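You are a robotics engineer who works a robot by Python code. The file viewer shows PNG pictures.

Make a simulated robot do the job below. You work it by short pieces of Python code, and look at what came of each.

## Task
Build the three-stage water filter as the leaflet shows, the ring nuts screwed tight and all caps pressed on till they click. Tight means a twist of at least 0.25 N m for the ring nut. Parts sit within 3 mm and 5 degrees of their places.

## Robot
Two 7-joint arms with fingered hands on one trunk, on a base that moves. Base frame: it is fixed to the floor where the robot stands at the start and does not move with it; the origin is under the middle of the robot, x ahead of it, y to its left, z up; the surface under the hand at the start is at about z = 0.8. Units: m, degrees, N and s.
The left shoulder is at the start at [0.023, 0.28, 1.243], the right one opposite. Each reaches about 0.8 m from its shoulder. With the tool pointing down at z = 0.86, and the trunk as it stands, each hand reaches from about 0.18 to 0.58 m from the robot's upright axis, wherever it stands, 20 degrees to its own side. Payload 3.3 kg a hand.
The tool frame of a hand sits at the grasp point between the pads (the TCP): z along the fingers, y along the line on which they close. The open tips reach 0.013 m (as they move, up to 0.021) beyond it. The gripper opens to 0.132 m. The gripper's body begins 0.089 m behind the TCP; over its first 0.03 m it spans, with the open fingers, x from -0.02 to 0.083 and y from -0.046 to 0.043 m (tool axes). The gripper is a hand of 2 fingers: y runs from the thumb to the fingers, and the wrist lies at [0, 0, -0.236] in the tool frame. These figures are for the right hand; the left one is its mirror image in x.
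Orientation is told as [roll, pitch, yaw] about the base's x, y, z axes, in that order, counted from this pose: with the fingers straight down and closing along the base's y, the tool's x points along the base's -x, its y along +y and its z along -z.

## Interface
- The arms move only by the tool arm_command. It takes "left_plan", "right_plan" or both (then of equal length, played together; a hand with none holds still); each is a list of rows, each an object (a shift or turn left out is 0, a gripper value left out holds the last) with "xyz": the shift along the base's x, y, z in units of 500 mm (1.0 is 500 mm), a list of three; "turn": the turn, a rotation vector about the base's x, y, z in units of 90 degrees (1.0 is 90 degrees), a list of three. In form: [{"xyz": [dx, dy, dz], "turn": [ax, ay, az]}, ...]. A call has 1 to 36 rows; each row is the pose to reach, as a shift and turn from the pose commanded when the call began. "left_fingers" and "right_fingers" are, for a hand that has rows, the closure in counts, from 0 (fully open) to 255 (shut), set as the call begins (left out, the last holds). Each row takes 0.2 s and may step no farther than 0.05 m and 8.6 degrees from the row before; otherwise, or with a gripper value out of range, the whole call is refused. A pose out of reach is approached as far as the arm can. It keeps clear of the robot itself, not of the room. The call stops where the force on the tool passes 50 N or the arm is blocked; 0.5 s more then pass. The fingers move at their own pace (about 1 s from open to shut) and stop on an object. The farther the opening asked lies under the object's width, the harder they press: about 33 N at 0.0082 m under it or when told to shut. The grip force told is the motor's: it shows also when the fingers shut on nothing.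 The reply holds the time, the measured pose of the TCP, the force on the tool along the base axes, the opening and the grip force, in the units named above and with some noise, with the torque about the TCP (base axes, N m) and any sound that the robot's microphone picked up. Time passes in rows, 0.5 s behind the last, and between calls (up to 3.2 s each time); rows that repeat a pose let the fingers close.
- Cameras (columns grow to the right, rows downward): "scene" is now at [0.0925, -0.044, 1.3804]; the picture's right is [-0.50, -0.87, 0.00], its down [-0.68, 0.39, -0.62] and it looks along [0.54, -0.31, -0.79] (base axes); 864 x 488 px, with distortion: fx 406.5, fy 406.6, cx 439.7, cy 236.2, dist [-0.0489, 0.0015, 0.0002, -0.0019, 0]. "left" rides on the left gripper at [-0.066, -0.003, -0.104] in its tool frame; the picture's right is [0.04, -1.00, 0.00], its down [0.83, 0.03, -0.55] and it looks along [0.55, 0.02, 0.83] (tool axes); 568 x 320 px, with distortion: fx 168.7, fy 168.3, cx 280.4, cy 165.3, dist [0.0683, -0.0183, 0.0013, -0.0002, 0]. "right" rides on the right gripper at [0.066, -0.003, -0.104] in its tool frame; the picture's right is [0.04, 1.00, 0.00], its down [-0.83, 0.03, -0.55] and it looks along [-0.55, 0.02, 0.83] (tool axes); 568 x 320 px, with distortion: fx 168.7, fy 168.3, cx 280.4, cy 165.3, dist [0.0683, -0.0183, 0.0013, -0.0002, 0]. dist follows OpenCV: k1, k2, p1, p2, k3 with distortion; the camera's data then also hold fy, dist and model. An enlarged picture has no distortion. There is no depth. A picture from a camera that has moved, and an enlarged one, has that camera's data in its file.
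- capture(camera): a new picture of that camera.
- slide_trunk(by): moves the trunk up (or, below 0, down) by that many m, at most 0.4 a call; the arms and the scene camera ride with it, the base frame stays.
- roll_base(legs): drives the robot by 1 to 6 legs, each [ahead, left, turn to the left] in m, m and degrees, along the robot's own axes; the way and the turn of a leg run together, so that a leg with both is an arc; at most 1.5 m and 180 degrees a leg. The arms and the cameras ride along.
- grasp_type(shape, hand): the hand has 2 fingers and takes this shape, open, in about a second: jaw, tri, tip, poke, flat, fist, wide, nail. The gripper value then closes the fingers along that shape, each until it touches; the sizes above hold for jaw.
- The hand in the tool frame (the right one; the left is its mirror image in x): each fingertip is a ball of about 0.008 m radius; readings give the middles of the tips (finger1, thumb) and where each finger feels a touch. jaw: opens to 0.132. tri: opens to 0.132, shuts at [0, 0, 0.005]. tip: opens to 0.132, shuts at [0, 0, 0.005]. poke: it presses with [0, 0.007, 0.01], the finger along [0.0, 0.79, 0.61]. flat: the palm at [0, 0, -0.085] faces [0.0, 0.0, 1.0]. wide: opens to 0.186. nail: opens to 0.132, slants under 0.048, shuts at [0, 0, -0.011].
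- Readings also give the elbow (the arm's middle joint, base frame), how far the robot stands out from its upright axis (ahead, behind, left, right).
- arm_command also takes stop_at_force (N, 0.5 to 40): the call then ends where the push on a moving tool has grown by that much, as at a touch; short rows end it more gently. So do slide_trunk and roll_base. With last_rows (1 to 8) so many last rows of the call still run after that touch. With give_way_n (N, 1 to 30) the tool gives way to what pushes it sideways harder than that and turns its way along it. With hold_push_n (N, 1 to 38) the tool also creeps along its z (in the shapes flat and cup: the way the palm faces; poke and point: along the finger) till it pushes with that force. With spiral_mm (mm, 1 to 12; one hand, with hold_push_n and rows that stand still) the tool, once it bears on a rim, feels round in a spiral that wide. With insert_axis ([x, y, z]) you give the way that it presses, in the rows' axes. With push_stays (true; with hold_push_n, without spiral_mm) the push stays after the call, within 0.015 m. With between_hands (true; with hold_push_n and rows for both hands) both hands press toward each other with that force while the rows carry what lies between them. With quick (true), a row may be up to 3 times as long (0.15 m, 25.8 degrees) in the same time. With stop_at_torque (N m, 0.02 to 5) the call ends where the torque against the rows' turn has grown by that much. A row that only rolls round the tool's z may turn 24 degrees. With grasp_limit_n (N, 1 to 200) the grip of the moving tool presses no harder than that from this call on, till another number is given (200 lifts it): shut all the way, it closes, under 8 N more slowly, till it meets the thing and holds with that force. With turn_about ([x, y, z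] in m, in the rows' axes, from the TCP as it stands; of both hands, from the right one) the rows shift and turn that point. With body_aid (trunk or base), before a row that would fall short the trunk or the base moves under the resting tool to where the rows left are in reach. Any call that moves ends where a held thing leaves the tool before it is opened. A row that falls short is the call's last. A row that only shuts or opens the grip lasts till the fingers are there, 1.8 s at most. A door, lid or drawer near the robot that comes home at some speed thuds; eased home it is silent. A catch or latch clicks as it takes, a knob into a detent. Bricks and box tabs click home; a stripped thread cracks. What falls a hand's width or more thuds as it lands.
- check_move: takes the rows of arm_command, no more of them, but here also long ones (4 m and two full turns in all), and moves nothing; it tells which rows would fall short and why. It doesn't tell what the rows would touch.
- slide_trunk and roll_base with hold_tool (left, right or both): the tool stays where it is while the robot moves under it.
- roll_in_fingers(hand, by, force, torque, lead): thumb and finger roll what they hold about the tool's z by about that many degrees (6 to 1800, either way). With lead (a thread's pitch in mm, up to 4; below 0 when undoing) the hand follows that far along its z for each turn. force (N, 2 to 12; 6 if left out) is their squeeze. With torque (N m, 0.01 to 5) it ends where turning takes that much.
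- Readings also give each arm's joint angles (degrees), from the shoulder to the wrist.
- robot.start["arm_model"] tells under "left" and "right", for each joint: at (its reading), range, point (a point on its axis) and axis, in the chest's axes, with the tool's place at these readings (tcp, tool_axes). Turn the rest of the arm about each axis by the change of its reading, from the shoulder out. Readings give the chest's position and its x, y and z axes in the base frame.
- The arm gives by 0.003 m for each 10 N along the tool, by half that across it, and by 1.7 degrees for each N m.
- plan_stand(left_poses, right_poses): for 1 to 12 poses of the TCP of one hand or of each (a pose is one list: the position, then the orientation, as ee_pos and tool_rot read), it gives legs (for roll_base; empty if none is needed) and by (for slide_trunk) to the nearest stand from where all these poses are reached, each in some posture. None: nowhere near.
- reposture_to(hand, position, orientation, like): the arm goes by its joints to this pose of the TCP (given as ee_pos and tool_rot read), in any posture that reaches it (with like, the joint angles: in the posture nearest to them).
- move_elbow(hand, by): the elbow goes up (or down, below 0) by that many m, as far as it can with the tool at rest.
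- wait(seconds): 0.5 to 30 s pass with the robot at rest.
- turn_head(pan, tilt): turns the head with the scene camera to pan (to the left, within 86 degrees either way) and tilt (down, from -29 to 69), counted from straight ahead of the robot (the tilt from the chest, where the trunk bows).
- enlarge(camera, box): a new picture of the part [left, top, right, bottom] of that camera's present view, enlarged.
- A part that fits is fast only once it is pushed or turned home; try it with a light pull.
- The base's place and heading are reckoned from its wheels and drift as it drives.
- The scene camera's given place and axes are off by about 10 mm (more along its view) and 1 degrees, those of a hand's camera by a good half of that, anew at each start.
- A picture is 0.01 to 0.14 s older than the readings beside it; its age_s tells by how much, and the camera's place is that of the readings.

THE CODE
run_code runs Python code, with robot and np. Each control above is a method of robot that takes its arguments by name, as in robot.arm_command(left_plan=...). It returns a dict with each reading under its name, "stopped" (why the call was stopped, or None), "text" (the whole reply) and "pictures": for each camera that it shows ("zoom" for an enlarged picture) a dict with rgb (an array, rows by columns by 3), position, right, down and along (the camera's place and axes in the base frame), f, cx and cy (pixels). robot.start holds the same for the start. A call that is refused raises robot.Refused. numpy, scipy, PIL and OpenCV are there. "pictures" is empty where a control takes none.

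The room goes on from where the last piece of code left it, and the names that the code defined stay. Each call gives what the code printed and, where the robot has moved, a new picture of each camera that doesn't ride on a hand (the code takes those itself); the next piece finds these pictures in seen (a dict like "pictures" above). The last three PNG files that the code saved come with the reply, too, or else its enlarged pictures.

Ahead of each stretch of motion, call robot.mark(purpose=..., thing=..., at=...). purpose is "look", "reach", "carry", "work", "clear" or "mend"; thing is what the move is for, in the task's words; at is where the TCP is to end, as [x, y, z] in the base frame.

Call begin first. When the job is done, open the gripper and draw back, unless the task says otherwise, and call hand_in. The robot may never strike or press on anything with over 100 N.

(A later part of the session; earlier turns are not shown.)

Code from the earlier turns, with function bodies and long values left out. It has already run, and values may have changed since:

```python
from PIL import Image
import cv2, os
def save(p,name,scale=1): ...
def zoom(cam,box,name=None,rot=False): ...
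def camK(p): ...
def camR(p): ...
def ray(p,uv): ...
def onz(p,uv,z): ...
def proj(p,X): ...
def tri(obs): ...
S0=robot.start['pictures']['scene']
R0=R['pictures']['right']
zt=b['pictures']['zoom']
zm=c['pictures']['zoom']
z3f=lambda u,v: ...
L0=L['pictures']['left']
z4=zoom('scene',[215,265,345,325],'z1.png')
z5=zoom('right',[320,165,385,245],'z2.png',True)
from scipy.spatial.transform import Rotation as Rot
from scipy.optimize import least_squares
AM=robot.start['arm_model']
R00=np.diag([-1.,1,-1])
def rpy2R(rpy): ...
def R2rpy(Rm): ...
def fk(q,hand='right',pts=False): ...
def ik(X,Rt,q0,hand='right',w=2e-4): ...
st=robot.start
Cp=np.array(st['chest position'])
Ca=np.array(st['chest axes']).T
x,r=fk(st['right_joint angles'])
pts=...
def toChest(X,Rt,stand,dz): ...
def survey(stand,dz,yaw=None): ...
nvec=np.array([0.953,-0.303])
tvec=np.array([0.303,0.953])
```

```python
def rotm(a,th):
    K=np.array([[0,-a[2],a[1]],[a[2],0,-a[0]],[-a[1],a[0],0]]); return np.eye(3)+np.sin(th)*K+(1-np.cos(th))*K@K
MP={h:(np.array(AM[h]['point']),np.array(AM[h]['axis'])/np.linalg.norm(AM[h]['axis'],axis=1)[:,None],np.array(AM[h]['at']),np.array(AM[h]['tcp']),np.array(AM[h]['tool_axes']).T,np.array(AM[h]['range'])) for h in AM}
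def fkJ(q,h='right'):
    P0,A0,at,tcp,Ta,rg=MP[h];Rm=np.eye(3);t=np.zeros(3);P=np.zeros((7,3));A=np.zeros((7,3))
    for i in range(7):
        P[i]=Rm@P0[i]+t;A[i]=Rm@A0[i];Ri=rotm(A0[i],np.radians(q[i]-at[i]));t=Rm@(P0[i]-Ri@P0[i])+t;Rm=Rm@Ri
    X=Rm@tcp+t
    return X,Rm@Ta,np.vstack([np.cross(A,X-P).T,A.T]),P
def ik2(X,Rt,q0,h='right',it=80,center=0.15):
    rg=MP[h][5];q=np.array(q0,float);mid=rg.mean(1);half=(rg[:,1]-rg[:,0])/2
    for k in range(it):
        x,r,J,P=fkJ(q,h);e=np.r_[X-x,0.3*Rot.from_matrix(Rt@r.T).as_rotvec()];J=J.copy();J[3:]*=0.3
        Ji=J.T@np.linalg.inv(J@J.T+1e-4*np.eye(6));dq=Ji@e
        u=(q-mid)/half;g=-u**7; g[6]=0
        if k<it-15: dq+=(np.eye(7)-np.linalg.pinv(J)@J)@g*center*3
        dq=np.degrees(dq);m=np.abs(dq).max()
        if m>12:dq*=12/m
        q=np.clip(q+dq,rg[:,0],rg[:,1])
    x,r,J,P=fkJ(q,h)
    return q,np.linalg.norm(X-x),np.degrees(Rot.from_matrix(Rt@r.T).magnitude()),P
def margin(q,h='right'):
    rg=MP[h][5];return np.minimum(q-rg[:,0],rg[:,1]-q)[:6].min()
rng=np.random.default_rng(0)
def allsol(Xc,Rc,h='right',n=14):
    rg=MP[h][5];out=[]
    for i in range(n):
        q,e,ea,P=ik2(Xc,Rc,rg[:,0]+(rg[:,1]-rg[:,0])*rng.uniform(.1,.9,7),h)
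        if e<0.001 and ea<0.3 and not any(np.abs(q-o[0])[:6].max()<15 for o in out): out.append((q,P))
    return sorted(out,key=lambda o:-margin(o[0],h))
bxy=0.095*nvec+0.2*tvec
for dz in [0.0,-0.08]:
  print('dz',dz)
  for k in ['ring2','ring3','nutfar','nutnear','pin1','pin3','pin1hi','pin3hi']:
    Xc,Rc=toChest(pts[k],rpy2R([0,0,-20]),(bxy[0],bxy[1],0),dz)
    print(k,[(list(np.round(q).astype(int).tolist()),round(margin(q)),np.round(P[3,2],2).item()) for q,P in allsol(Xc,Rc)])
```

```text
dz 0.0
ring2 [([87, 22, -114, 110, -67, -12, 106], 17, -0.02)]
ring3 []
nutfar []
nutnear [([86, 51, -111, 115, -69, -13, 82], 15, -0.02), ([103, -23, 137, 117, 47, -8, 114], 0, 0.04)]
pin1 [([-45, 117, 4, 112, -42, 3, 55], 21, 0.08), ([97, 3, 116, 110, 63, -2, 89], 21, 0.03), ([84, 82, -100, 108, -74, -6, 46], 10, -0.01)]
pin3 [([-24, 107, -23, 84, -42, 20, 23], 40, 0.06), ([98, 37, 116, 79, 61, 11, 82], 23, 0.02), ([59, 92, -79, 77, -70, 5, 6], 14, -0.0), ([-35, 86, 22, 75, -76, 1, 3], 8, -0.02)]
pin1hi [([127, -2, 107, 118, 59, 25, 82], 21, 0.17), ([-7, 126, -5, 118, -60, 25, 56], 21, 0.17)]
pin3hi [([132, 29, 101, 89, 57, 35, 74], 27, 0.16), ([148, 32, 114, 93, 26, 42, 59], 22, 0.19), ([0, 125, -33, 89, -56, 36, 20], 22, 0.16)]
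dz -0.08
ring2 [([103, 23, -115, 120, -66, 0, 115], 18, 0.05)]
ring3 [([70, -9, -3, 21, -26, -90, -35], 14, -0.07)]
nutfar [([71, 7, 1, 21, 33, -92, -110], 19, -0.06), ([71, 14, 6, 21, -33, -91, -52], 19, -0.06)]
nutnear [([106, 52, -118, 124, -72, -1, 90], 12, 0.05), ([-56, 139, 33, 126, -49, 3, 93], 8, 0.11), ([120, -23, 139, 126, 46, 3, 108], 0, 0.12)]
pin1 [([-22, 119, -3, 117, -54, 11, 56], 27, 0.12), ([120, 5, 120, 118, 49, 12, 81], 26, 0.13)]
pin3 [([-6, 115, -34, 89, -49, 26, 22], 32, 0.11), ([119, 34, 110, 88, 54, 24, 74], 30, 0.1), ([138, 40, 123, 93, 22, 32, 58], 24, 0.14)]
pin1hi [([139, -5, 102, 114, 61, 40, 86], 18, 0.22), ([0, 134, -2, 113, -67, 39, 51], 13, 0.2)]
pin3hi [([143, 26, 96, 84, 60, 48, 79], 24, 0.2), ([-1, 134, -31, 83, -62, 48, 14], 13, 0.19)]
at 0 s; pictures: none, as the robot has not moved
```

```python
def height(p,uvb,uvt,z0):
    B=onz(p,uvb,z0);o,v=ray(p,uvt)
    s=np.dot(B[:2]-o[:2],v[:2])/np.dot(v[:2],v[:2]);return (o+s*v)[2]-z0
print('bowl',height(zt,(580,178),(568,100),0.82),'cart',height(zt,(401,122),(384,68),0.82), 'bowl2',height(z5,(567-367,318-197),(567-334,318-106),0.82))
def toolR(yaw,tilt=0): # tilt>0: fingers lean outward along the hand's heading
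    return Rot.from_euler('z',yaw,degrees=True).as_matrix()@Rot.from_euler('y',-tilt,degrees=True).as_matrix()@R00
def survey(nc,tc,h,dz):
    bxy=nc*nvec+tc*tvec; print('stand',bxy,h,dz)
    for k,X in pts.items():
        line=k.ljust(8)
        for tilt in [0,10,15,20,25,30,35,40]:
            sh=bxy+Rot.from_euler('z',h,degrees=True).apply([0.023,-0.28,0])[:2]
            d=np.array(X[:2])-sh;be=np.degrees(np.arctan2(d[1],d[0]))
            Xc,Rc=toChest(X,toolR(be if tilt else -18,tilt),(bxy[0],bxy[1],h),dz)
            q,e,ea,P=ik2(Xc,Rc,[105,max(0,25-(be-h)),-110,80,-65,10,60])
            if e<0.001 and ea<0.3 and margin(q)>5: break
        print(line,'tilt',tilt,'bear',round(be-h),'d',round(np.linalg.norm(d),3),np.round(q).astype(int),round(e,4),'m',round(margin(q)))
survey(0.135,0.17,-18,0)
survey(0.125,0.17,-13,0)
survey(0.125,0.17,-13,-0.05)
```

```text
bowl 0.09161712622267248 cart 0.06404206132343826 bowl2 0.09520340919935688
stand [0.1802 0.1211] -18 0
ring1    tilt 0 bear 44 d 0.427 [  85  -17 -111   69  -70    1   87] 0.0 m 6
ring2    tilt 0 bear 39 d 0.371 [  87   -4 -113   90  -67   -4   94] 0.0 m 17
ring3    tilt 30 bear 33 d 0.611 [ 62 -13 -68  34 -42 -35 -17] 0.0 m 10
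orange   tilt 35 bear 30 d 0.654 [ 68 -15 -60  27 -40 -35 -24] 0.0 m 8
white    tilt 30 bear 26 d 0.631 [ 76 -11 -76  28 -51 -23  -3] 0.0 m 12
black    tilt 25 bear 21 d 0.616 [  84  -12 -107   23  -53    3   20] 0.0 m 11
nutfar   tilt 20 bear 11 d 0.596 [  81   -8 -140   19  -39   27   43] 0.0 m 7
nutnear  tilt 0 bear 16 d 0.344 [  89   21 -113  100  -67   -6   78] 0.0 m 17
green    tilt 10 bear 45 d 0.481 [  79  -18 -102   63  -69  -12   34] 0.0 m 5
red      tilt 20 bear 22 d 0.583 [  79  -14 -114   23  -52    7   23] 0.0 m 9
bowlfar  tilt 15 bear 27 d 0.549 [  88   -9 -103   47  -66   -1   29] 0.0 m 14
plug1    tilt 15 bear 40 d 0.514 [ 80 -13 -99  61 -66 -14  32] 0.0 m 10
pin1     tilt 0 bear -12 d 0.354 [  94   49 -113  101  -69   -2   50] 0.0 m 15
pin3     tilt 0 bear -36 d 0.422 [  91   64 -109   76  -71    5   13] 0.0 m 13
pin3hi   tilt 40 bear -36 d 0.422 [ 127   83 -119  133  -84  -32   83] 0.0204 m 0
pin1hi   tilt 0 bear -12 d 0.354 [ 130   47 -126  108  -76   22   56] 0.0 m 8
gn       tilt 0 bear -44 d 0.413 [  87   73 -105   79  -71    3    6] 0.0 m 13
rn       tilt 0 bear -5 d 0.304 [  93   47 -114  114  -69   -7   66] 0.0 m 15
stand [0.1706 0.1241] -13 0
ring1    tilt 0 bear 40 d 0.415 [  86  -11 -112   75  -69    1   92] 0.0 m 12
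ring2    tilt 0 bear 35 d 0.358 [  87    1 -114   94  -66   -5   98] 0.0 m 18
ring3    tilt 25 bear 28 d 0.598 [ 66 -12 -66  27 -48 -33 -16] 0.0 m 11
orange   tilt 35 bear 26 d 0.64 [ 73  -6 -78  38 -46 -26  -1] 0.0 m 17
white    tilt 25 bear 21 d 0.616 [  84  -13 -110   23  -53    5   22] 0.0 m 10
black    tilt 20 bear 17 d 0.601 [  87  -12 -127   23  -51   21   33] 0.0 m 11
nutfar   tilt 20 bear 6 d 0.582 [  78    3 -100   22  -55   -1   15] 0.0 m 20
nutnear  tilt 0 bear 11 d 0.329 [  89   27 -113  104  -67   -8   81] 0.0 m 17
green    tilt 10 bear 41 d 0.469 [  81  -12 -104   69  -67  -11   39] 0.0 m 11
red      tilt 15 bear 18 d 0.569 [  81  -13 -132   22  -48   24   36] 0.0 m 10
bowlfar  tilt 10 bear 23 d 0.535 [  90   -8 -109   41  -67    9   30] 0.0 m 15
plug1    tilt 10 bear 36 d 0.501 [  84  -12 -104   57  -67   -4   34] 0.0 m 11
pin1     tilt 0 bear -18 d 0.341 [  93   57 -112  104  -70   -4   52] 0.0 m 14
pin3     tilt 0 bear -42 d 0.413 [  89   72 -107   80  -72    3   13] 0.0 m 12
pin3hi   tilt 40 bear -42 d 0.413 [ 89  90 -74 136 -84 -30  86] 0.0645 m 0
pin1hi   tilt 0 bear -18 d 0.341 [ 133   54 -128  112  -79   21   57] 0.0 m 5
gn       tilt 0 bear -50 d 0.405 [ 82  81 -99  82 -72   1   6] 0.0 m 12
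rn       tilt 0 bear -11 d 0.29 [  93   54 -113  118  -70   -9   67] 0.0 m 14
stand [0.1706 0.1241] -13 -0.05
ring1    tilt 0 bear 40 d 0.415 [  96  -11 -113   82  -67    8   99] 0.0 m 12
ring2    tilt 0 bear 35 d 0.358 [  97    1 -114  101  -65    2  104] 0.0 m 19
ring3    tilt 25 bear 28 d 0.598 [ 76 -10 -83  37 -59 -22   8] 0.0 m 13
orange   tilt 30 bear 26 d 0.64 [ 86 -14 -93  26 -56  -8  12] 0.0 m 9
white    tilt 25 bear 21 d 0.616 [ 89  -9 -97  30 -61  -3  18] 0.0 m 14
black    tilt 20 bear 17 d 0.601 [  93   -9 -115   27  -60   15   27] 0.0 m 14
nutfar   tilt 15 bear 6 d 0.582 [  88   -3 -132   22  -53   29   36] 0.0 m 15
nutnear  tilt 0 bear 11 d 0.329 [  99   28 -115  111  -67   -1   86] 0.0 m 17
green    tilt 10 bear 41 d 0.469 [  92  -12 -107   77  -66   -3   48] 0.0 m 11
red      tilt 15 bear 18 d 0.569 [  86   -8 -111   27  -62   10   24] 0.0 m 15
bowlfar  tilt 10 bear 23 d 0.535 [  99   -7 -113   49  -68   16   36] 0.0 m 16
plug1    tilt 10 bear 36 d 0.501 [  94  -11 -108   65  -67    4   43] 0.0 m 12
pin1     tilt 0 bear -18 d 0.341 [ 106   57 -118  109  -73    3   55] 0.0 m 11
pin3     tilt 0 bear -42 d 0.413 [ 106   73 -116   83  -78    6   14] 0.0 m 6
pin3hi   tilt 40 bear -42 d 0.413 [135  88 -96 140 -84 -10  88] 0.1592 m 0
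pin1hi   tilt 40 bear -18 d 0.341 [ 151   58 -132  144  -82  -16  109] 0.0589 m 0
gn       tilt 10 bear -50 d 0.405 [ 74  90 -80 100 -78 -10  60] 0.0 m 6
rn       tilt 0 bear -11 d 0.29 [ 105   54 -118  123  -72   -1   72] 0.0 m 12
at 0 s; pictures: none, as the robot has not moved
```

```python
z7=zoom('scene',[230,340,400,488],'z1.png')
z8=zoom('left',[150,20,330,220],'z2.png')
z9=zoom('right',[330,0,450,110],'z3.png',True)
for uv in [(297,382),(291,430),(286,485)]: print(onz(S0,uv,0))
for uv in [(395,20),(357,95)]: print(onz(R0,uv,0))
for uv in [(432.5,123.5),(300,70),(135,0)]:
    X=onz(R0,uv,0.815);print(X,X[:2]@nvec,X[:2]@tvec)
for uv in [(215,385),(500,325),(800,262)]:
    X=onz(S0,uv,0.815);print(X,X[:2]@nvec,X[:2]@tvec)
```

```text
[0.7296 0.1475 0.    ]
[0.5902 0.2134 0.    ]
[0.4476 0.2753 0.    ]
[0.1063 0.3722 0.    ]
[0.4877 0.2845 0.    ]
[0.4026 0.143  0.815 ] 0.34034186103579717 0.258234528245982
[ 0.2925 -0.2046  0.815 ] 0.340727399983385 -0.1063959650982419
[ 0.2004 -0.5112  0.815 ] 0.34588735385428154 -0.4263995652944092
[0.4055 0.1368 0.815 ] 0.34499242551805603 0.25319737105564244
[ 0.2843 -0.2603  0.815 ] 0.3498511784627067 -0.16189181823806692
[ 0.1112 -0.7893  0.815 ] 0.3451430571168018 -0.7184803166258318
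at 0 s; pictures: z1.png, z2.png, z3.png
```

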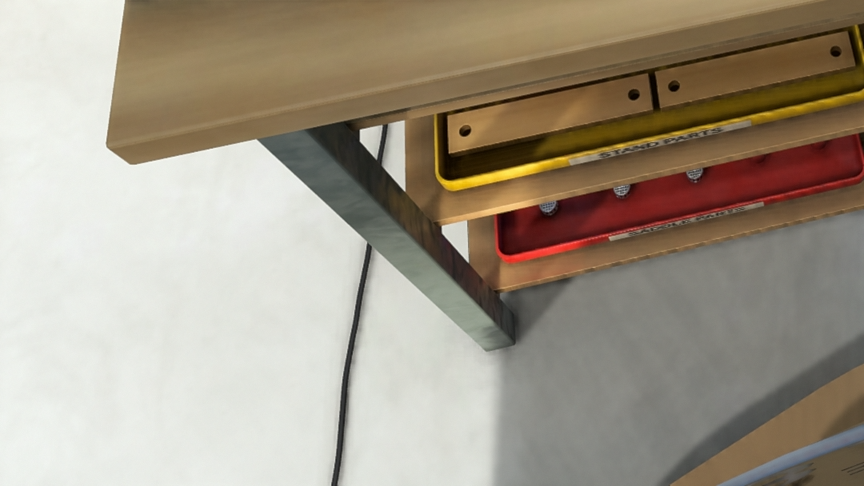

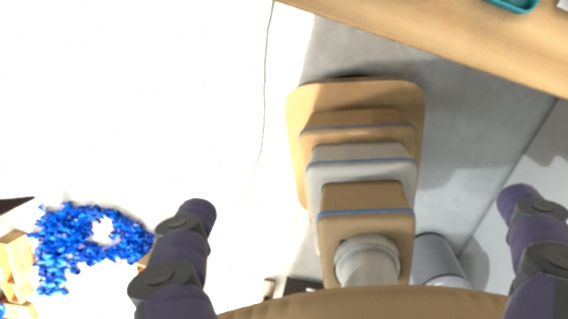

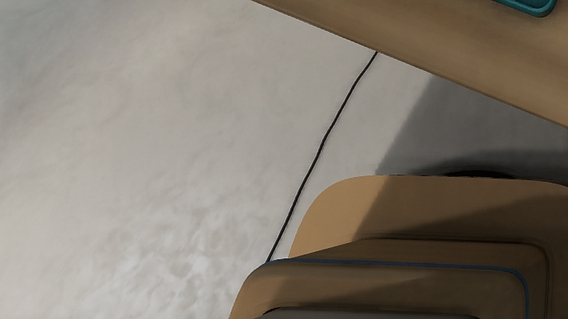

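```python
print(robot.check_move(left_plan=[{'xyz':[-0.02,0.3,-0.02]},{'xyz':[-0.1,0.7,-0.06]}])['text'])
print(robot.check_move(left_plan=[{'xyz':[0.02,0.3,-0.06]},{'xyz':[0.0,0.6,-0.14]}])['text'])
for nc,tc,th in [(0.07,0.12,45),(0.07,0.12,50)]:
  bxy=nc*nvec+tc*tvec;h=th-17.6;print(bxy,h)
  for z in [0.825,0.95,1.03]:
    Xc,Rc=toChest((0.706,0.0055,z),toolR(10),(bxy[0],bxy[1],h),0)
    q,e,ea,P=ik2(Xc,Rc,[105,25,-110,80,-65,10,60]);print(z,np.round(q),round(e,4),round(margin(q)))
survey(0.12,0.13,-11,0)
for nm,p,a1,a2,z in [('ring1',z4,(233,275),(437,240),0.83)]:
    print(nm,np.linalg.norm(onz(p,a1,z)-onz(p,a2,z)),np.linalg.norm(onz(p,(265,268),z)-onz(p,(405,245),z)))
```

```text
every row is in reach
left fingertips at the last pose, as now bent (base frame): [[0.231, 0.449, 1.106], [0.232, 0.3, 1.106]]
every row is in reach
left fingertips at the last pose, as now bent (base frame): [[0.281, 0.399, 1.066], [0.282, 0.25, 1.066]]
[0.1031 0.0931] 27.4
0.825 [  82.   21. -111.   36.  -69.   14.   37.] 0.0 15
0.95 [ 104.   26. -123.   57.  -73.   25.   48.] 0.0 11
1.03 [ 116.   22. -132.   57.  -76.   37.   47.] 0.0 8
[0.1031 0.0931] 32.4
0.825 [  83.   35. -108.   55.  -68.    8.   45.] 0.0 16
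0.95 [ 107.   37. -122.   69.  -74.   20.   54.] 0.0 10
1.03 [ 120.   34. -130.   69.  -77.   30.   53.] 0.0 7
stand [0.1537 0.0875] -11 0
ring1    tilt 0 bear 42 d 0.44 [  84  -18 -111   63  -70    3   89] 0.0 m 5
ring2    tilt 0 bear 38 d 0.38 [  87   -4 -113   87  -67   -3   99] 0.0 m 17
ring3    tilt 30 bear 30 d 0.616 [ 64 -12 -67  30 -41 -33 -19] 0.0 m 11
orange   tilt 35 bear 27 d 0.656 [  79  -18 -103   19  -42   -3   13] 0.0 m 5
white    tilt 30 bear 23 d 0.63 [ 77  -8 -80  28 -52 -21   1] 0.0 m 15
black    tilt 25 bear 18 d 0.612 [ 81  -7 -92  25 -57  -8  11] 0.0 m 16
nutfar   tilt 20 bear 8 d 0.585 [  80   -1 -113   21  -51    9   24] 0.0 m 19
nutnear  tilt 0 bear 16 d 0.337 [  89   22 -114  102  -67   -7   86] 0.0 m 17
green    tilt 10 bear 43 d 0.494 [  78  -18 -101   56  -69  -11   30] 0.0 m 5
red      tilt 20 bear 19 d 0.58 [  77   -9 -101   22  -55   -2   14] 0.0 m 14
bowlfar  tilt 10 bear 25 d 0.55 [  91  -17 -122   31  -62   22   31] 0.0 m 6
plug1    tilt 15 bear 37 d 0.523 [ 80 -12 -98  56 -66 -13  29] 0.0 m 11
pin1     tilt 0 bear -14 d 0.329 [  94   54 -113  108  -70   -5   60] 0.0 m 14
pin3     tilt 0 bear -40 d 0.387 [  89   74 -106   89  -72    0   22] 0.0 m 12
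pin3hi   tilt 40 bear -40 d 0.387 [ 126   87 -109  144  -84  -25   97] 0.0921 m 0
pin1hi   tilt 0 bear -14 d 0.329 [ 132   51 -126  116  -77   21   66] 0.0 m 7
gn       tilt 0 bear -49 d 0.375 [ 78  84 -95  92 -72  -2  15] 0.0 m 12
rn       tilt 0 bear -6 d 0.284 [  93   48 -114  120  -69  -10   76] 0.0 m 15
ring1 0.04680442761644445 0.032146757213268234
at 0 s; pictures: scene
```

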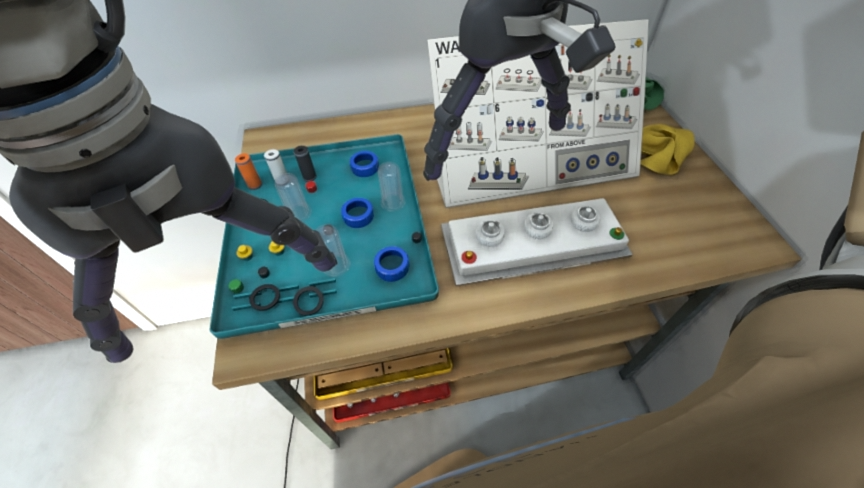

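```python
from scipy.spatial.transform import Slerp
ST=dict(robot.start)
def upd(r):
    global ST
    if 'right_ee_pos' in r: ST=r
    return r
def pose(h='right'): return np.array(ST[h+'_ee_pos'],float),rpy2R(ST[h+'_tool_rot'])
def show(r=None,h='right'):
    r=r or ST
    keys=[k for k in r if k.startswith(h+'_') and 'shape' not in k and 'elbow' not in k and 'fingertips' not in k]
    print('t',r.get('time'),'stopped:',r.get('stopped'),'|',' '.join(f"{k[len(h)+1:]}={r[k]}" for k in keys))
    ex={k:r[k] for k in r if not k.startswith(('left_','right_')) and k not in('stopped','text','time','pictures','arm_model','trunk travel left (down, up)','robot x, y, heading','stands out','chest position','chest axes','head pan, tilt')}
    if ex: print('   extra',ex)
def mkrows(wps,h='right',step=0.04,astep=7.5,blend=0.04,ease=True,start=None):
    """wps: list of (pos, R or None). corner-rounded path, eased at both ends"""
    p0,r0=start or pose(h);P=[p0];Rs=[r0]
    for p,r in wps: P.append(np.array(p,float));Rs.append(Rs[-1] if r is None else r)
    P=np.array(P);RR=Rot.from_matrix(np.array(Rs))
    seg=np.array([max(np.linalg.norm(P[i+1]-P[i])/step,np.degrees((RR[i+1]*RR[i].inv()).magnitude())/astep,1e-3) for i in range(len(P)-1)])
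    s=np.r_[0,np.cumsum(seg)];sl=Slerp(s,RR)
    def at(u):
        p=np.array([np.interp(u,s,P[:,k]) for k in range(3)])
        for i in range(1,len(P)-1):
            w=min(blend/step,seg[i-1]/2,seg[i]/2)
            if abs(u-s[i])<w:
                a=P[i]+(P[i-1]-P[i])*w/seg[i-1];b_=P[i]+(P[i+1]-P[i])*w/seg[i];t=(u-s[i]+w)/(2*w)
                p=(1-t)**2*a+2*t*(1-t)*P[i]+t*t*b_
        return p,sl(np.clip(u,0,s[-1]))
    tot=s[-1]
    if ease and tot>1.0:
        n=int(np.ceil(tot+1.2));wt=np.ones(n);wt[0]=0.5;wt[-1]=0.3
    else:
        n=max(1,int(np.ceil(tot-1e-6)));wt=np.ones(n)
    U=np.cumsum(wt)/wt.sum()*tot
    rows=[]
    for u in U:
        p,r=at(u);rows.append({'xyz':((p-p0)/0.5).tolist(),'turn':((r*RR[0].inv()).as_rotvec(degrees=True)/90).tolist()})
    return rows
def go(wps,h='right',fingers=None,step=0.04,astep=7.5,blend=0.04,ease=True,hold=0,check=True,quiet=False,**kw):
    rows=mkrows(wps,h,step,astep,blend,ease);rows+= [rows[-1]]*hold
    if check:
        t=robot.check_move(**{h+'_plan':rows})['text']
        if not t.startswith('every row'): raise RuntimeError(t)
    args={h+'_plan':rows,**kw}
    if fingers is not None: args[h+'_fingers']=int(fingers)
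    r=upd(robot.arm_command(**args))
    if not quiet: show(r,h)
    return r
robot.mark(purpose='clear',thing='idle left hand, away from the parts tray',at=[0.24,0.35,1.09])
r=go([((0.24,0.35,1.09),None)],h='left')
print(r['text'])
zA=zoom('scene',[215,135,345,235],'z1.png')
```

```text
t 3.2 stopped: None | ee_pos=[0.2391, 0.3515, 1.0916] tool_rot=[0.1, 0.1, 0.1] wrist_force=[-0.1, 0.0, -0.8] wrist_torque=[0.0, 0.02, -0.01] finger_gap=0.1318 finger_force=0.0 joint angles=[153.2, 60.5, -120.0, 142.2, -84.5, 37.7, -104.4]
   extra {"left joints allow a turn about the tool's z of": [60.0, -270.0]}
time: 3.2
left_ee_pos: [0.2391, 0.3515, 1.0916]
left_tool_rot: [0.1, 0.1, 0.1]
left_wrist_force: [-0.1, 0.0, -0.8]
left_wrist_torque: [0.0, 0.02, -0.01]
left_finger_gap: 0.1318
left_finger_force: 0.0
left_shape: jaw
left_fingertips: [[-0.0003, 0.0735, 0.0043], [0.0005, -0.0758, 0.0052]]
left_joint angles: [153.2, 60.5, -120.0, 142.2, -84.5, 37.7, -104.4]
left_elbow: [0.1102, 0.5217, 1.383]
right_ee_pos: [0.3273, -0.2451, 1.1405]
right_tool_rot: [0.0, 0.1, 0.0]
right_wrist_force: [-0.7, 0.3, 0.1]
right_wrist_torque: [0.0, 0.01, 0.0]
right_finger_gap: 0.1321
right_finger_force: 0.1
right_shape: jaw
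right_fingertips: [[0.0005, 0.0732, 0.0048], [-0.0005, -0.0742, 0.0049]]
right_joint angles: [-40.3, 146.4, 71.9, 114.7, -83.3, 40.5, 77.0]
right_elbow: [0.1999, -0.4197, 1.4333]
left joints allow a turn about the tool's z of: [60.0, -270.0]
trunk travel left (down, up): [-0.524, 0.236]
robot x, y, heading: [-0.0043, 0.001, -0.1]
stands out: [0.373, 0.28, 0.59, 0.484]
chest position: [0.0061, 0.0009, 1.2437]
chest axes: [[0.9999, 0.0, -0.0172], [0.0, 1.0, -0.0006], [0.0172, 0.0006, 0.9999]]
head pan, tilt: [-29.9, 51.6]
at 3 s; pictures: scene, z1.png
```

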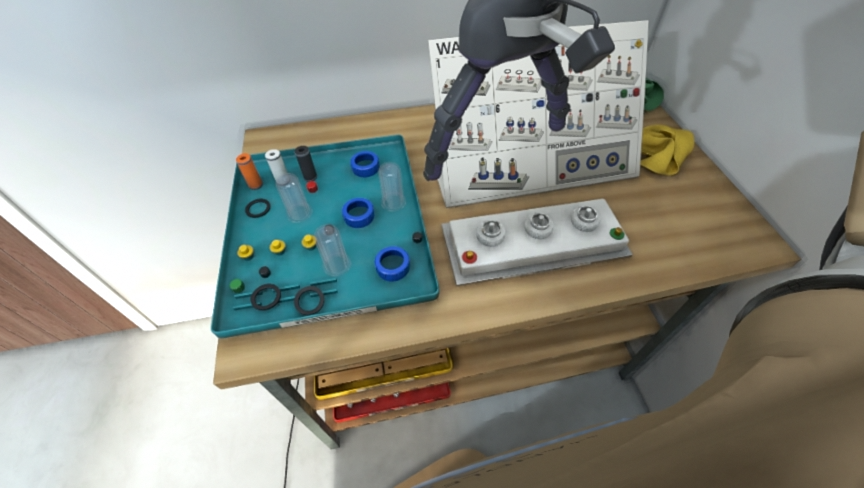

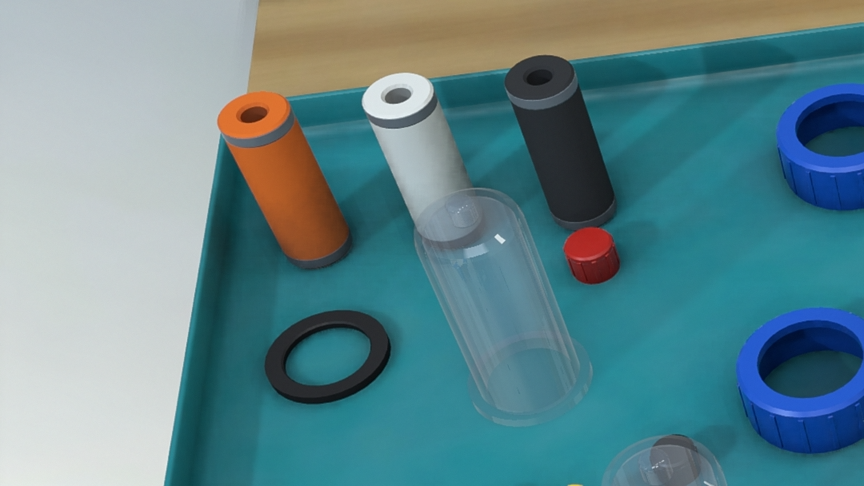

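```python
for nm,uv,z in [('plant',(150,175),0.4),('box',(250,198),0.0),('box',(250,198),0.3),('bin',(335,170),0.0),('shelf',(85,258),0),('shelf',(104,288),0),('wallcorner',(350,180),0),('door',(75,146),0)]:
    print(nm,onz(L0,uv,z))
print('wall',onz(S0,(158,329),0),onz(S0,(212,320),0),onz(S0,(0,352),0))
L1=robot.capture(camera='left')['pictures']['left'];save(L1,'l.png',2)
```

```text
plant [-0.2483  0.835   0.4   ]
box [-0.8595  0.3801  0.    ]
box [-0.5675  0.2935  0.3   ]
bin [-0.5439 -0.428   0.    ]
shelf [-1.7918  2.5982  0.    ]
shelf [-2.6255  2.8493  0.    ]
wallcorner [-0.6629 -0.58    0.    ]
door [-0.2288  1.6515  0.    ]
wall [1.1764 0.5449 0.    ] [1.1137 0.3563 0.    ] [1.373  1.0991 0.    ]
at 3 s; pictures: l.png
```

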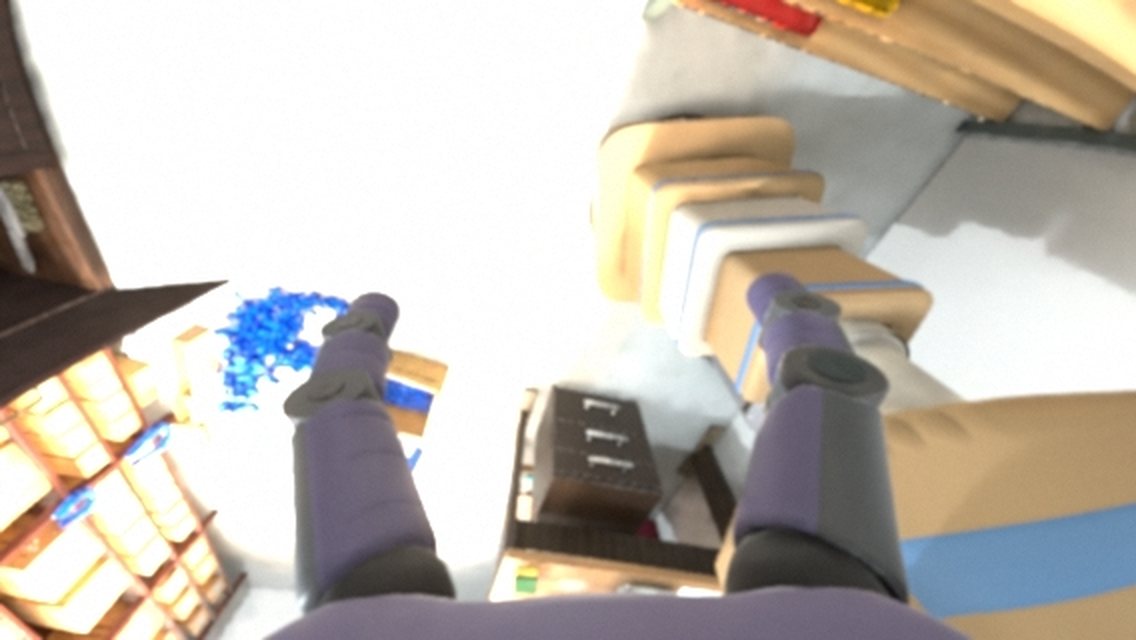

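```python
def leg_to(x,y,h):
    x0,y0,h0=ST['robot x, y, heading'];w=h-h0
    d=Rot.from_euler('z',-(h0+w/2),degrees=True).apply([x-x0,y-y0,0])[:2]/np.sinc(w/360)
    return [float(d[0]),float(d[1]),float(w)]
bxy=0.062*nvec+0.135*tvec
lg=leg_to(bxy[0],bxy[1],31.5);print(bxy,lg)
robot.mark(purpose='reach',thing='far seal ring',at=[0.706,0.005,0.96])
r=upd(robot.roll_base(legs=[lg]));print(r['text'])
```

```text
[0.1    0.1099] [0.13152066647757368, 0.07756543884209367, 31.6]
time: 5.6
left_ee_pos: [0.1262, 0.5315, 1.0901]
left_tool_rot: [0.1, 0.3, 31.3]
left_wrist_force: [-0.1, 0.6, 0.0]
left_wrist_torque: [-0.03, -0.02, -0.01]
left_finger_gap: 0.1318
left_finger_force: 0.0
left_shape: jaw
left_fingertips: [[-0.0003, 0.0735, 0.0043], [0.0005, -0.0758, 0.0052]]
left_joint angles: [153.1, 60.4, -120.0, 142.1, -84.4, 37.7, -104.4]
left_elbow: [-0.0691, 0.6093, 1.3824]
right_ee_pos: [0.511, 0.0691, 1.1405]
right_tool_rot: [0.0, 0.2, 31.3]
right_wrist_force: [0.1, -0.2, 0.0]
right_wrist_torque: [-0.03, -0.01, 0.02]
right_finger_gap: 0.1321
right_finger_force: 0.0
right_shape: jaw
right_fingertips: [[0.0005, 0.0732, 0.0048], [-0.0005, -0.0742, 0.0049]]
right_joint angles: [-40.3, 146.4, 71.9, 114.7, -83.3, 40.5, 77.0]
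right_elbow: [0.4929, -0.1482, 1.4314]
trunk travel left (down, up): [-0.525, 0.236]
robot x, y, heading: [0.1052, 0.1081, 31.1]
stands out: [0.373, 0.302, 0.59, 0.484]
chest position: [0.1102, 0.1113, 1.2436]
chest axes: [[0.8541, 0.5199, -0.0176], [-0.52, 0.8542, -0.0009], [0.0146, 0.0099, 0.9998]]
head pan, tilt: [-29.9, 51.6]
at 6 s; pictures: scene
```

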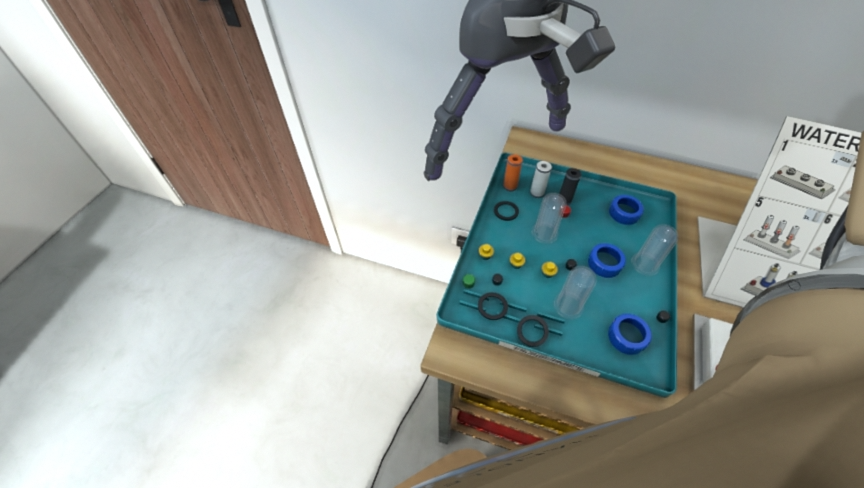

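```python
from scipy.ndimage import map_coordinates, gaussian_filter
CAL={'right':np.zeros(6),'scene':np.zeros(6)}   # rotvec (rad) and shift (m) in the camera's own axes
def corr(p,cal=None):
    c=CAL[p['cam']] if cal is None else cal
    Rm=camR(p).T;u,_,vt=np.linalg.svd(Rm);Rm=u@vt
    R2=Rm@Rot.from_rotvec(c[:3]).as_matrix()
    q=dict(p);q['position']=np.array(p['position'])+Rm@c[3:];q['right'],q['down'],q['along']=R2.T;return q
def cap(cam):
    p=dict(robot.capture(camera=cam)['pictures'][cam]);p['cam']=cam;p['tcp']=pose();return p
def look(cam,X,size,base=None):
    p=base or cap(cam);pc=corr(p);uv=proj(pc,X)[0]
    dep=np.dot(np.array(X)-pc['position'],pc['along']);H,W=p['rgb'].shape[:2]
    h=max(size*p['f']/dep,H/6.0);w=h*W/H
    if w>W: w=W;h=H
    l=np.clip(uv[0]-w/2,0,W-w);t=np.clip(uv[1]-h/2,0,H-h)
    z=dict(robot.enlarge(camera=cam,box=[int(l),int(t),int(l+w),int(t+h)])['pictures']['zoom']);z['cam']=cam;z['tcp']=pose();return z
def pj(p,X):
    Xc=(np.atleast_2d(X)-p['position'])@camR(p).T
    return np.c_[p['f']*Xc[:,0]/Xc[:,2]+p['cx'],p['f']*Xc[:,1]/Xc[:,2]+p['cy']]
def bp(p,uv,z):
    uv=np.atleast_2d(np.array(uv,float));v=np.c_[(uv[:,0]-p['cx'])/p['f'],(uv[:,1]-p['cy'])/p['f'],np.ones(len(uv))]@camR(p)
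    o=np.array(p['position']);return o+v*((z-o[2])/v[:,2])[:,None]
def circ(C,r,a): return np.array(C)+np.c_[r*np.cos(a),r*np.sin(a),0*a]
def fitc(p,C,r,w=0.003,arc=None,fixr=False,pol=0,n=90,minstr=2.0,ws=None):
    """edge points of a level circle. arc=(a0,a1) in degrees from the far side (0=far,180=near). pol=+1: brighter outside"""
    pc=corr(p);img=gaussian_filter(p['rgb'].astype(float),(0.8,0.8,0));C=np.array(C,float);H,W=img.shape[:2]
    d=C-pc['position'];az=np.arctan2(d[1],d[0])
    if arc is None: a=np.linspace(0,2*np.pi,n,endpoint=False)
    else: a=np.concatenate([az+np.radians(np.linspace(x,y,max(8,int(n*(y-x)/360)))) for x,y in (arc if isinstance(arc,list) else [arc])])
    for ww in (ws or [w,w*0.5,min(w*0.3,0.0006)]):
        E=[]
        for t in a:
            u0,u1,u2=pj(pc,np.vstack([circ(C,r,np.array([t])),circ(C,r+ww,np.array([t])),circ(C,r,np.array([t+0.01]))]))
            tg=(u2-u0)/np.linalg.norm(u2-u0);nn=np.array([tg[1],-tg[0]])
            if nn@(u1-u0)<0: nn=-nn
            Lp=max(abs(nn@(u1-u0)),1.5);s=np.arange(-Lp-1,Lp+1.01,0.25);Q=u0+s[:,None]*nn
            if Q[:,0].min()<1 or Q[:,1].min()<1 or Q[:,0].max()>W-2 or Q[:,1].max()>H-2: continue
            pr=np.mean([[map_coordinates(img[...,k],[(Q+o*tg)[:,1],(Q+o*tg)[:,0]],order=1) for k in range(3)] for o in(-1,0,1)],0)
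            g=(pr[:,4:]-pr[:,:-4]);m=np.linalg.norm(g,axis=0)
            if pol: m=m*(g.sum(0)*pol>0)
            i=np.argmax(m)
            if m[i]<minstr or i==0 or i==len(m)-1: continue
            k=np.arange(max(0,i-4),min(len(m),i+5));wt=np.clip(m[k]-0.6*m[i],0,None)
            E.append(u0+(s[2:-2][k]@wt/wt.sum())*nn)
        E=np.array(E);B=bp(pc,E,C[2])[:,:2]
        f=lambda x:np.linalg.norm(B-x[:2],axis=1)-(r if fixr else x[2])
        # ransac start
        best=None
        for k in range(150):
            I=rng.choice(len(B),3,replace=False);A=np.c_[2*B[I],np.ones(3)]
            try: s_=np.linalg.solve(A,(B[I]**2).sum(1))
            except: continue
            x=np.r_[s_[:2],np.sqrt(max(s_[2]+s_[:2]@s_[:2],0))]
            if abs(x[2]-r)>ww or np.linalg.norm(x[:2]-C[:2])>1.5*ww: continue
            sc=(np.abs(f(x))<0.00025).sum()
            if best is None or sc>best[0]: best=(sc,x)
        x0=best[1] if best else np.r_[C[:2],r]
        s_=least_squares(lambda x:f(x)*1e3,x0,loss='cauchy',f_scale=0.12,x_scale=1e-3);C[:2]=s_.x[:2]
        if not fixr: r=s_.x[2]
    res=f(s_.x);ok=np.abs(res)<0.0003
    return dict(p=p,E=E[ok],C=C,r=r,rms=res[ok].std(),n=ok.sum(),N=len(a))
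def overlay(p,fits=(),circles=(),points=(),name=None,scale=1.0,rot=None):
    pc=corr(p);im=cv2.resize(p['rgb'],None,fx=scale,fy=scale,interpolation=cv2.INTER_CUBIC).copy()
    S=lambda u:tuple(int(round(v)) for v in((np.array(u)+0.5)*scale-0.5))
    for ft in fits:
        for e in ft['E']: cv2.circle(im,S(e),1,(255,0,255),-1)
    for C,r in circles:
        for u in pj(pc,circ(C,r,np.linspace(0,2*np.pi,48))): cv2.circle(im,S(u),1,(255,40,0),-1)
    for X in points: cv2.drawMarker(im,S(pj(pc,X)[0]),(255,0,0),cv2.MARKER_CROSS,9,1)
    if name: Image.fromarray(im).save(name)
    return im
def sheet(ims,name,cols=2,w=568):
    ims=[cv2.resize(i,(w,int(round(w*0.5635))),interpolation=cv2.INTER_AREA if i.shape[1]>w else cv2.INTER_CUBIC) for i in ims]
    while len(ims)%cols: ims.append(ims[0]*0)
    Image.fromarray(np.vstack([np.hstack(ims[i:i+cols]) for i in range(0,len(ims),cols)])).save(name)
TR={'ring3':(0.706,0.0055,0.822),'white':(0.74,-0.065,0.89),'nutfar':(0.7075,-0.2226,0.84),'nutmid':(0.588,-0.159,0.84),'nutnear':(0.459,-0.164,0.84),'green':(0.543,0.069,0.835),'plug1':(0.593,0.038,0.845),'ring1':(0.5,0.0345,0.83)}
PF={}
for cam in ['scene','right']:
    b0=cap(cam)
    if cam=='right': save(b0,'r.png',2)
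    for k,X in TR.items(): PF[cam,0,k]=look(cam,X,0.09,b0)
sheet([overlay(PF['scene',0,k],points=[X]) for k,X in TR.items()],'z1.png')
sheet([overlay(PF['right',0,k],points=[X]) for k,X in TR.items()],'z2.png')
```

```text
at 6 s; pictures: r.png, z1.png, z2.png
```

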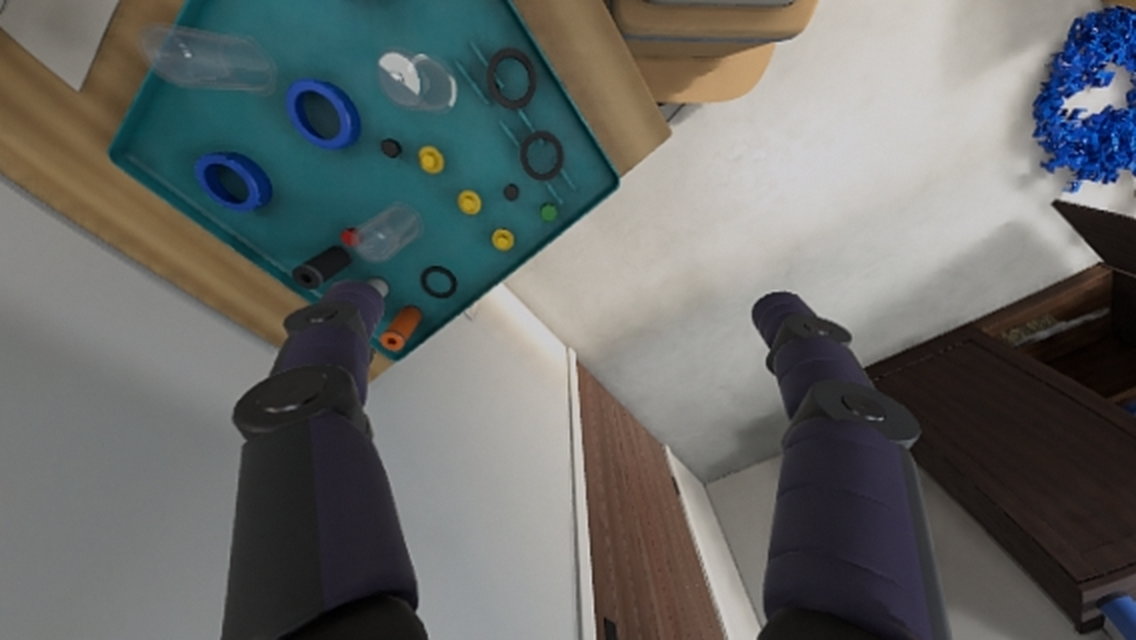

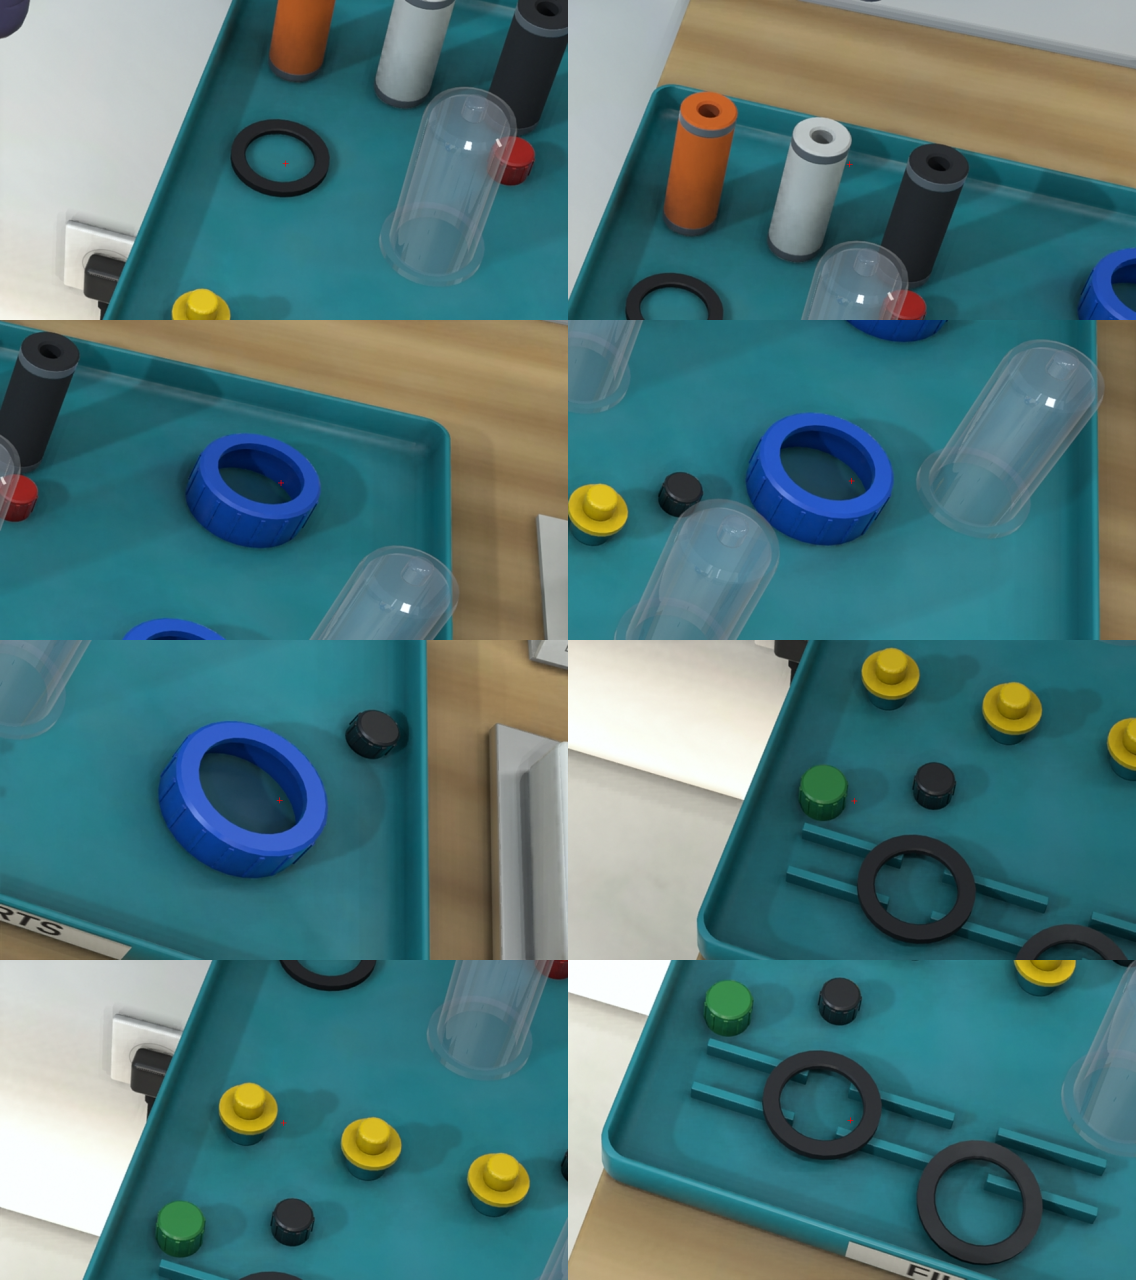

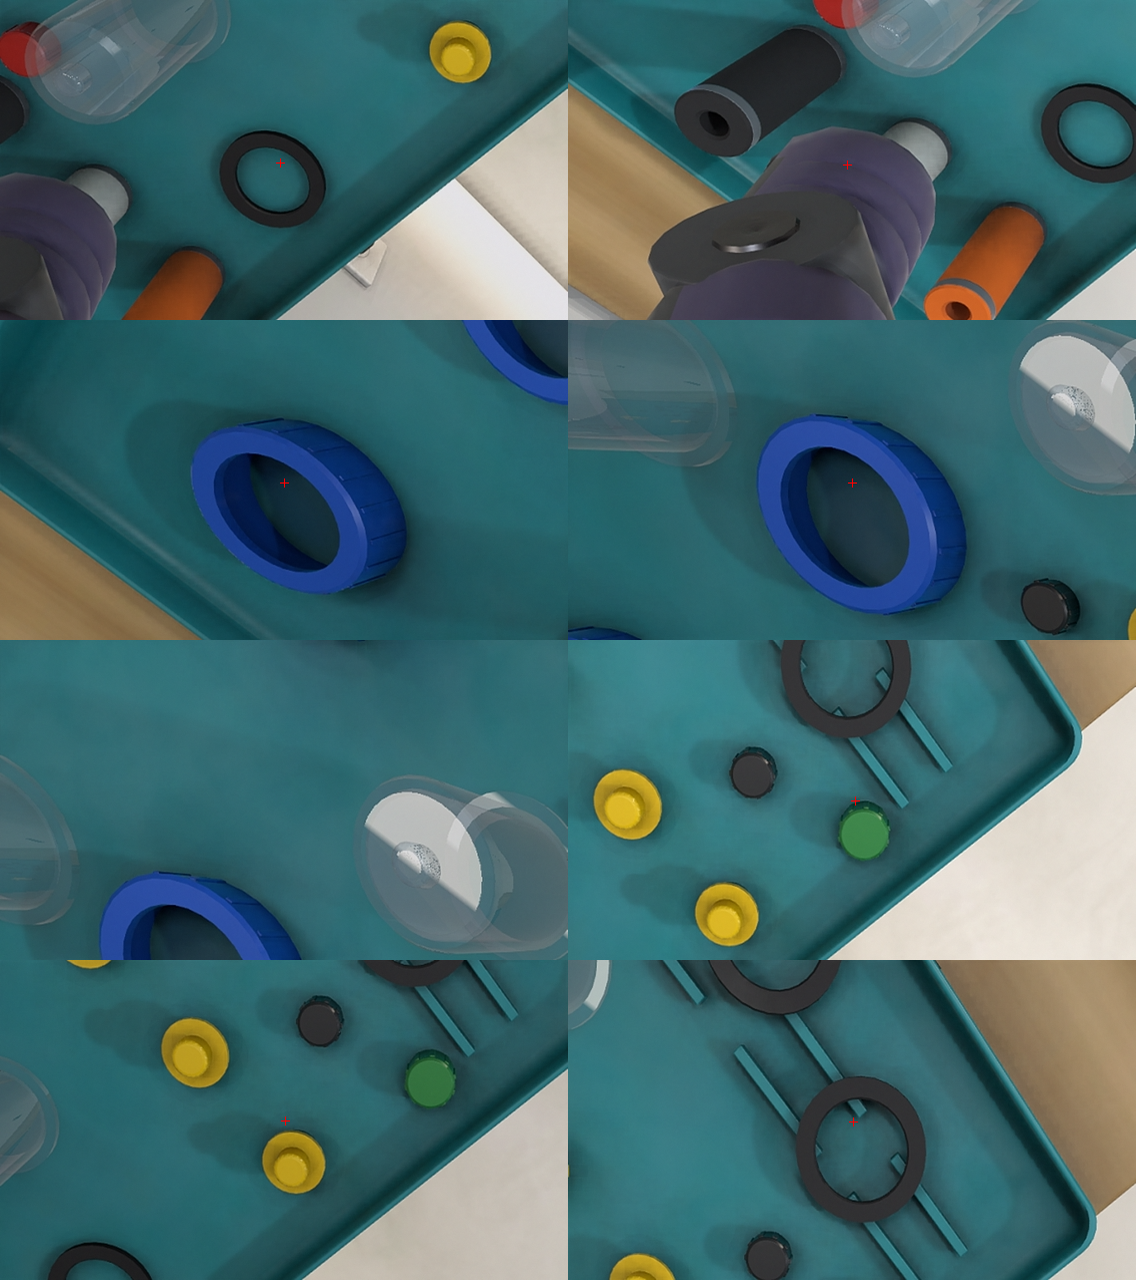

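```python
k=864/568
def T2(a,ua,b_,ub): 
    X,e=tri([(corr(PF['scene',0,a]),(ua[0]*k,ua[1]*k)),(corr(PF['right',0,b_]),ub)]);return X,round(float(e[0]),4)
print('ring3',T2('ring3',(280,156),'ring3',(273,180)))
print('orange top',T2('white',(708-568,109),'white',(958-568,309)))
print('black top',T2('white',(938-568,163),'white',(714-568,122)))
print('orange bot',T2('ring3',(298,60),'ring3',(193,276)))
print('bowl bot',T2('ring3',(432,243),'ring3',(188,20)))
print('bowl top',T2('ring3',(476,103),'ring3',(68,82)))
print('nutmid',T2('nutmid',(826-568,463-320),'nutmid',(845-568,517-320)))
print('nutfar',T2('nutfar',(259,472-320),'nutfar',(277,512-320)))
print('plug1',T2('plug1',(249,1094-960),'plug1',(291,1170-960)))
print('green',T2('green',(823-568,784-640),'green',(864-568,835-640)))
print('ring1',T2('ring1',(822-568,1103-960),'ring1',(861-568,1150-960)))
Cp=np.array(ST['chest position']);Ca=np.array(ST['chest axes']).T
def ikw(X,Rt,q0=None,h='right'):
    Cp=np.array(ST['chest position']);Ca=np.array(ST['chest axes']).T
    q,e,ea,P=ik2(Ca.T@(np.array(X)-Cp),Ca.T@Rt,q0 if q0 is not None else ST[h+'_joint angles'],h);return np.round(q,1),round(e,4),round(ea,1),round(margin(q,h))
for z in [0.98,0.82]: print(ikw((0.715,0.013,z),toolR(14),[105,25,-110,80,-65,10,60]))
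```

```text
ring3 (array([0.7271, 0.0046, 0.804 ]), 0.0005)
orange top (array([ 0.8076, -0.0102,  0.8633]), 0.0009)
black top (array([ 0.7754, -0.122 ,  0.8592]), 0.0022)
orange bot (array([ 0.812 , -0.0118,  0.7877]), 0.0027)
bowl bot (array([ 0.673 , -0.0589,  0.8066]), 0.003)
bowl top (array([ 0.6767, -0.0648,  0.8948]), 0.0019)
nutmid (array([ 0.6013, -0.1568,  0.8352]), 0.0037)
nutfar (array([ 0.7242, -0.2239,  0.8316]), 0.0041)
plug1 (array([0.6123, 0.0504, 0.8382]), 0.0005)
green (array([0.5538, 0.0803, 0.8295]), 0.0007)
ring1 (array([0.507 , 0.0435, 0.8292]), 0.0016)
(array([ 110.5,   34.2, -125.4,   64.7,  -75. ,   24.9,   46.1]), np.float64(0.0), np.float64(0.0), 9)
(array([  81.7,   31.1, -107.9,   46.1,  -68. ,    9.7,   35.5]), np.float64(0.0), np.float64(0.0), 16)
at 6 s; pictures: none, as the robot has not moved
```

```python
X=[0.70,0.012,1.0];q,_,_,_=ikw(X,toolR(14),[105,25,-110,80,-65,10,60]);print(q)
robot.mark(purpose='reach',thing='far seal ring',at=X)
r=upd(robot.reposture_to(hand='right',position=X,orientation=[0,0,14],like=q.tolist()));show(r)
r=upd(robot.grasp_type(shape='nail',hand='right'));print(r['text'])
b0=cap('right');save(b0,'r.png',2)
```

```text
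[ 115.4   36.1 -126.6   72.2  -75.4   25.3   50.4]
t 7.9 stopped: stopped (right hand): the arm was blocked (forearm on something outside); the commanded pose is now the measured one | ee_pos=[0.6296, -0.118, 1.1582] tool_rot=[18.9, -3.0, -12.0] wrist_force=[0.6, -0.3, 0.1] wrist_torque=[0.0, 0.0, -0.02] finger_gap=0.1321 finger_force=0.1 joint angles=[1.4, 116.7, 19.7, 103.5, -81.1, 36.5, 69.6]
   extra {'the right forearm leant on something, up to 29 N': '', 'stops so far': 1, 'stopped (right hand)': 'the arm was blocked (forearm on something outside); the commanded pose is now the measured one'}
time: 8.8
left_ee_pos: [0.1274, 0.5305, 1.0922]
left_tool_rot: [0.1, 0.2, 31.3]
left_wrist_force: [0.0, -0.2, -0.4]
left_wrist_torque: [0.01, 0.03, 0.0]
left_finger_gap: 0.1318
left_finger_force: 0.0
left_shape: jaw
left_fingertips: [[-0.0003, 0.0735, 0.0043], [0.0005, -0.0758, 0.0052]]
left_joint angles: [152.8, 60.4, -120.1, 142.0, -84.3, 37.4, -104.4]
left_elbow: [-0.069, 0.6126, 1.3854]
right_ee_pos: [0.6297, -0.1184, 1.1582]
right_tool_rot: [18.9, -2.9, -11.9]
right_wrist_force: [0.1, 0.6, 0.0]
right_wrist_torque: [0.0, 0.03, 0.0]
right_finger_gap: 0.1321
right_finger_force: 0.1
right_shape: nail
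right_fingertips: [[0.0005, 0.0732, 0.0048], [-0.0005, -0.0742, 0.0049]]
right_joint angles: [1.4, 116.7, 19.7, 103.6, -81.1, 36.5, 69.6]
right_elbow: [0.4239, -0.3287, 1.3845]
the right forearm leant on something, up to 7 N
trunk travel left (down, up): [-0.526, 0.235]
robot x, y, heading: [0.1052, 0.1078, 31.1]
stands out: [0.394, 0.302, 0.59, 0.607]
chest position: [0.109, 0.1106, 1.2428]
chest axes: [[0.8543, 0.5196, -0.0162], [-0.5197, 0.8544, -0.0008], [0.0134, 0.0091, 0.9999]]
head pan, tilt: [-29.9, 51.6]
stops so far: 1
at 9 s; pictures: scene, r.png
```

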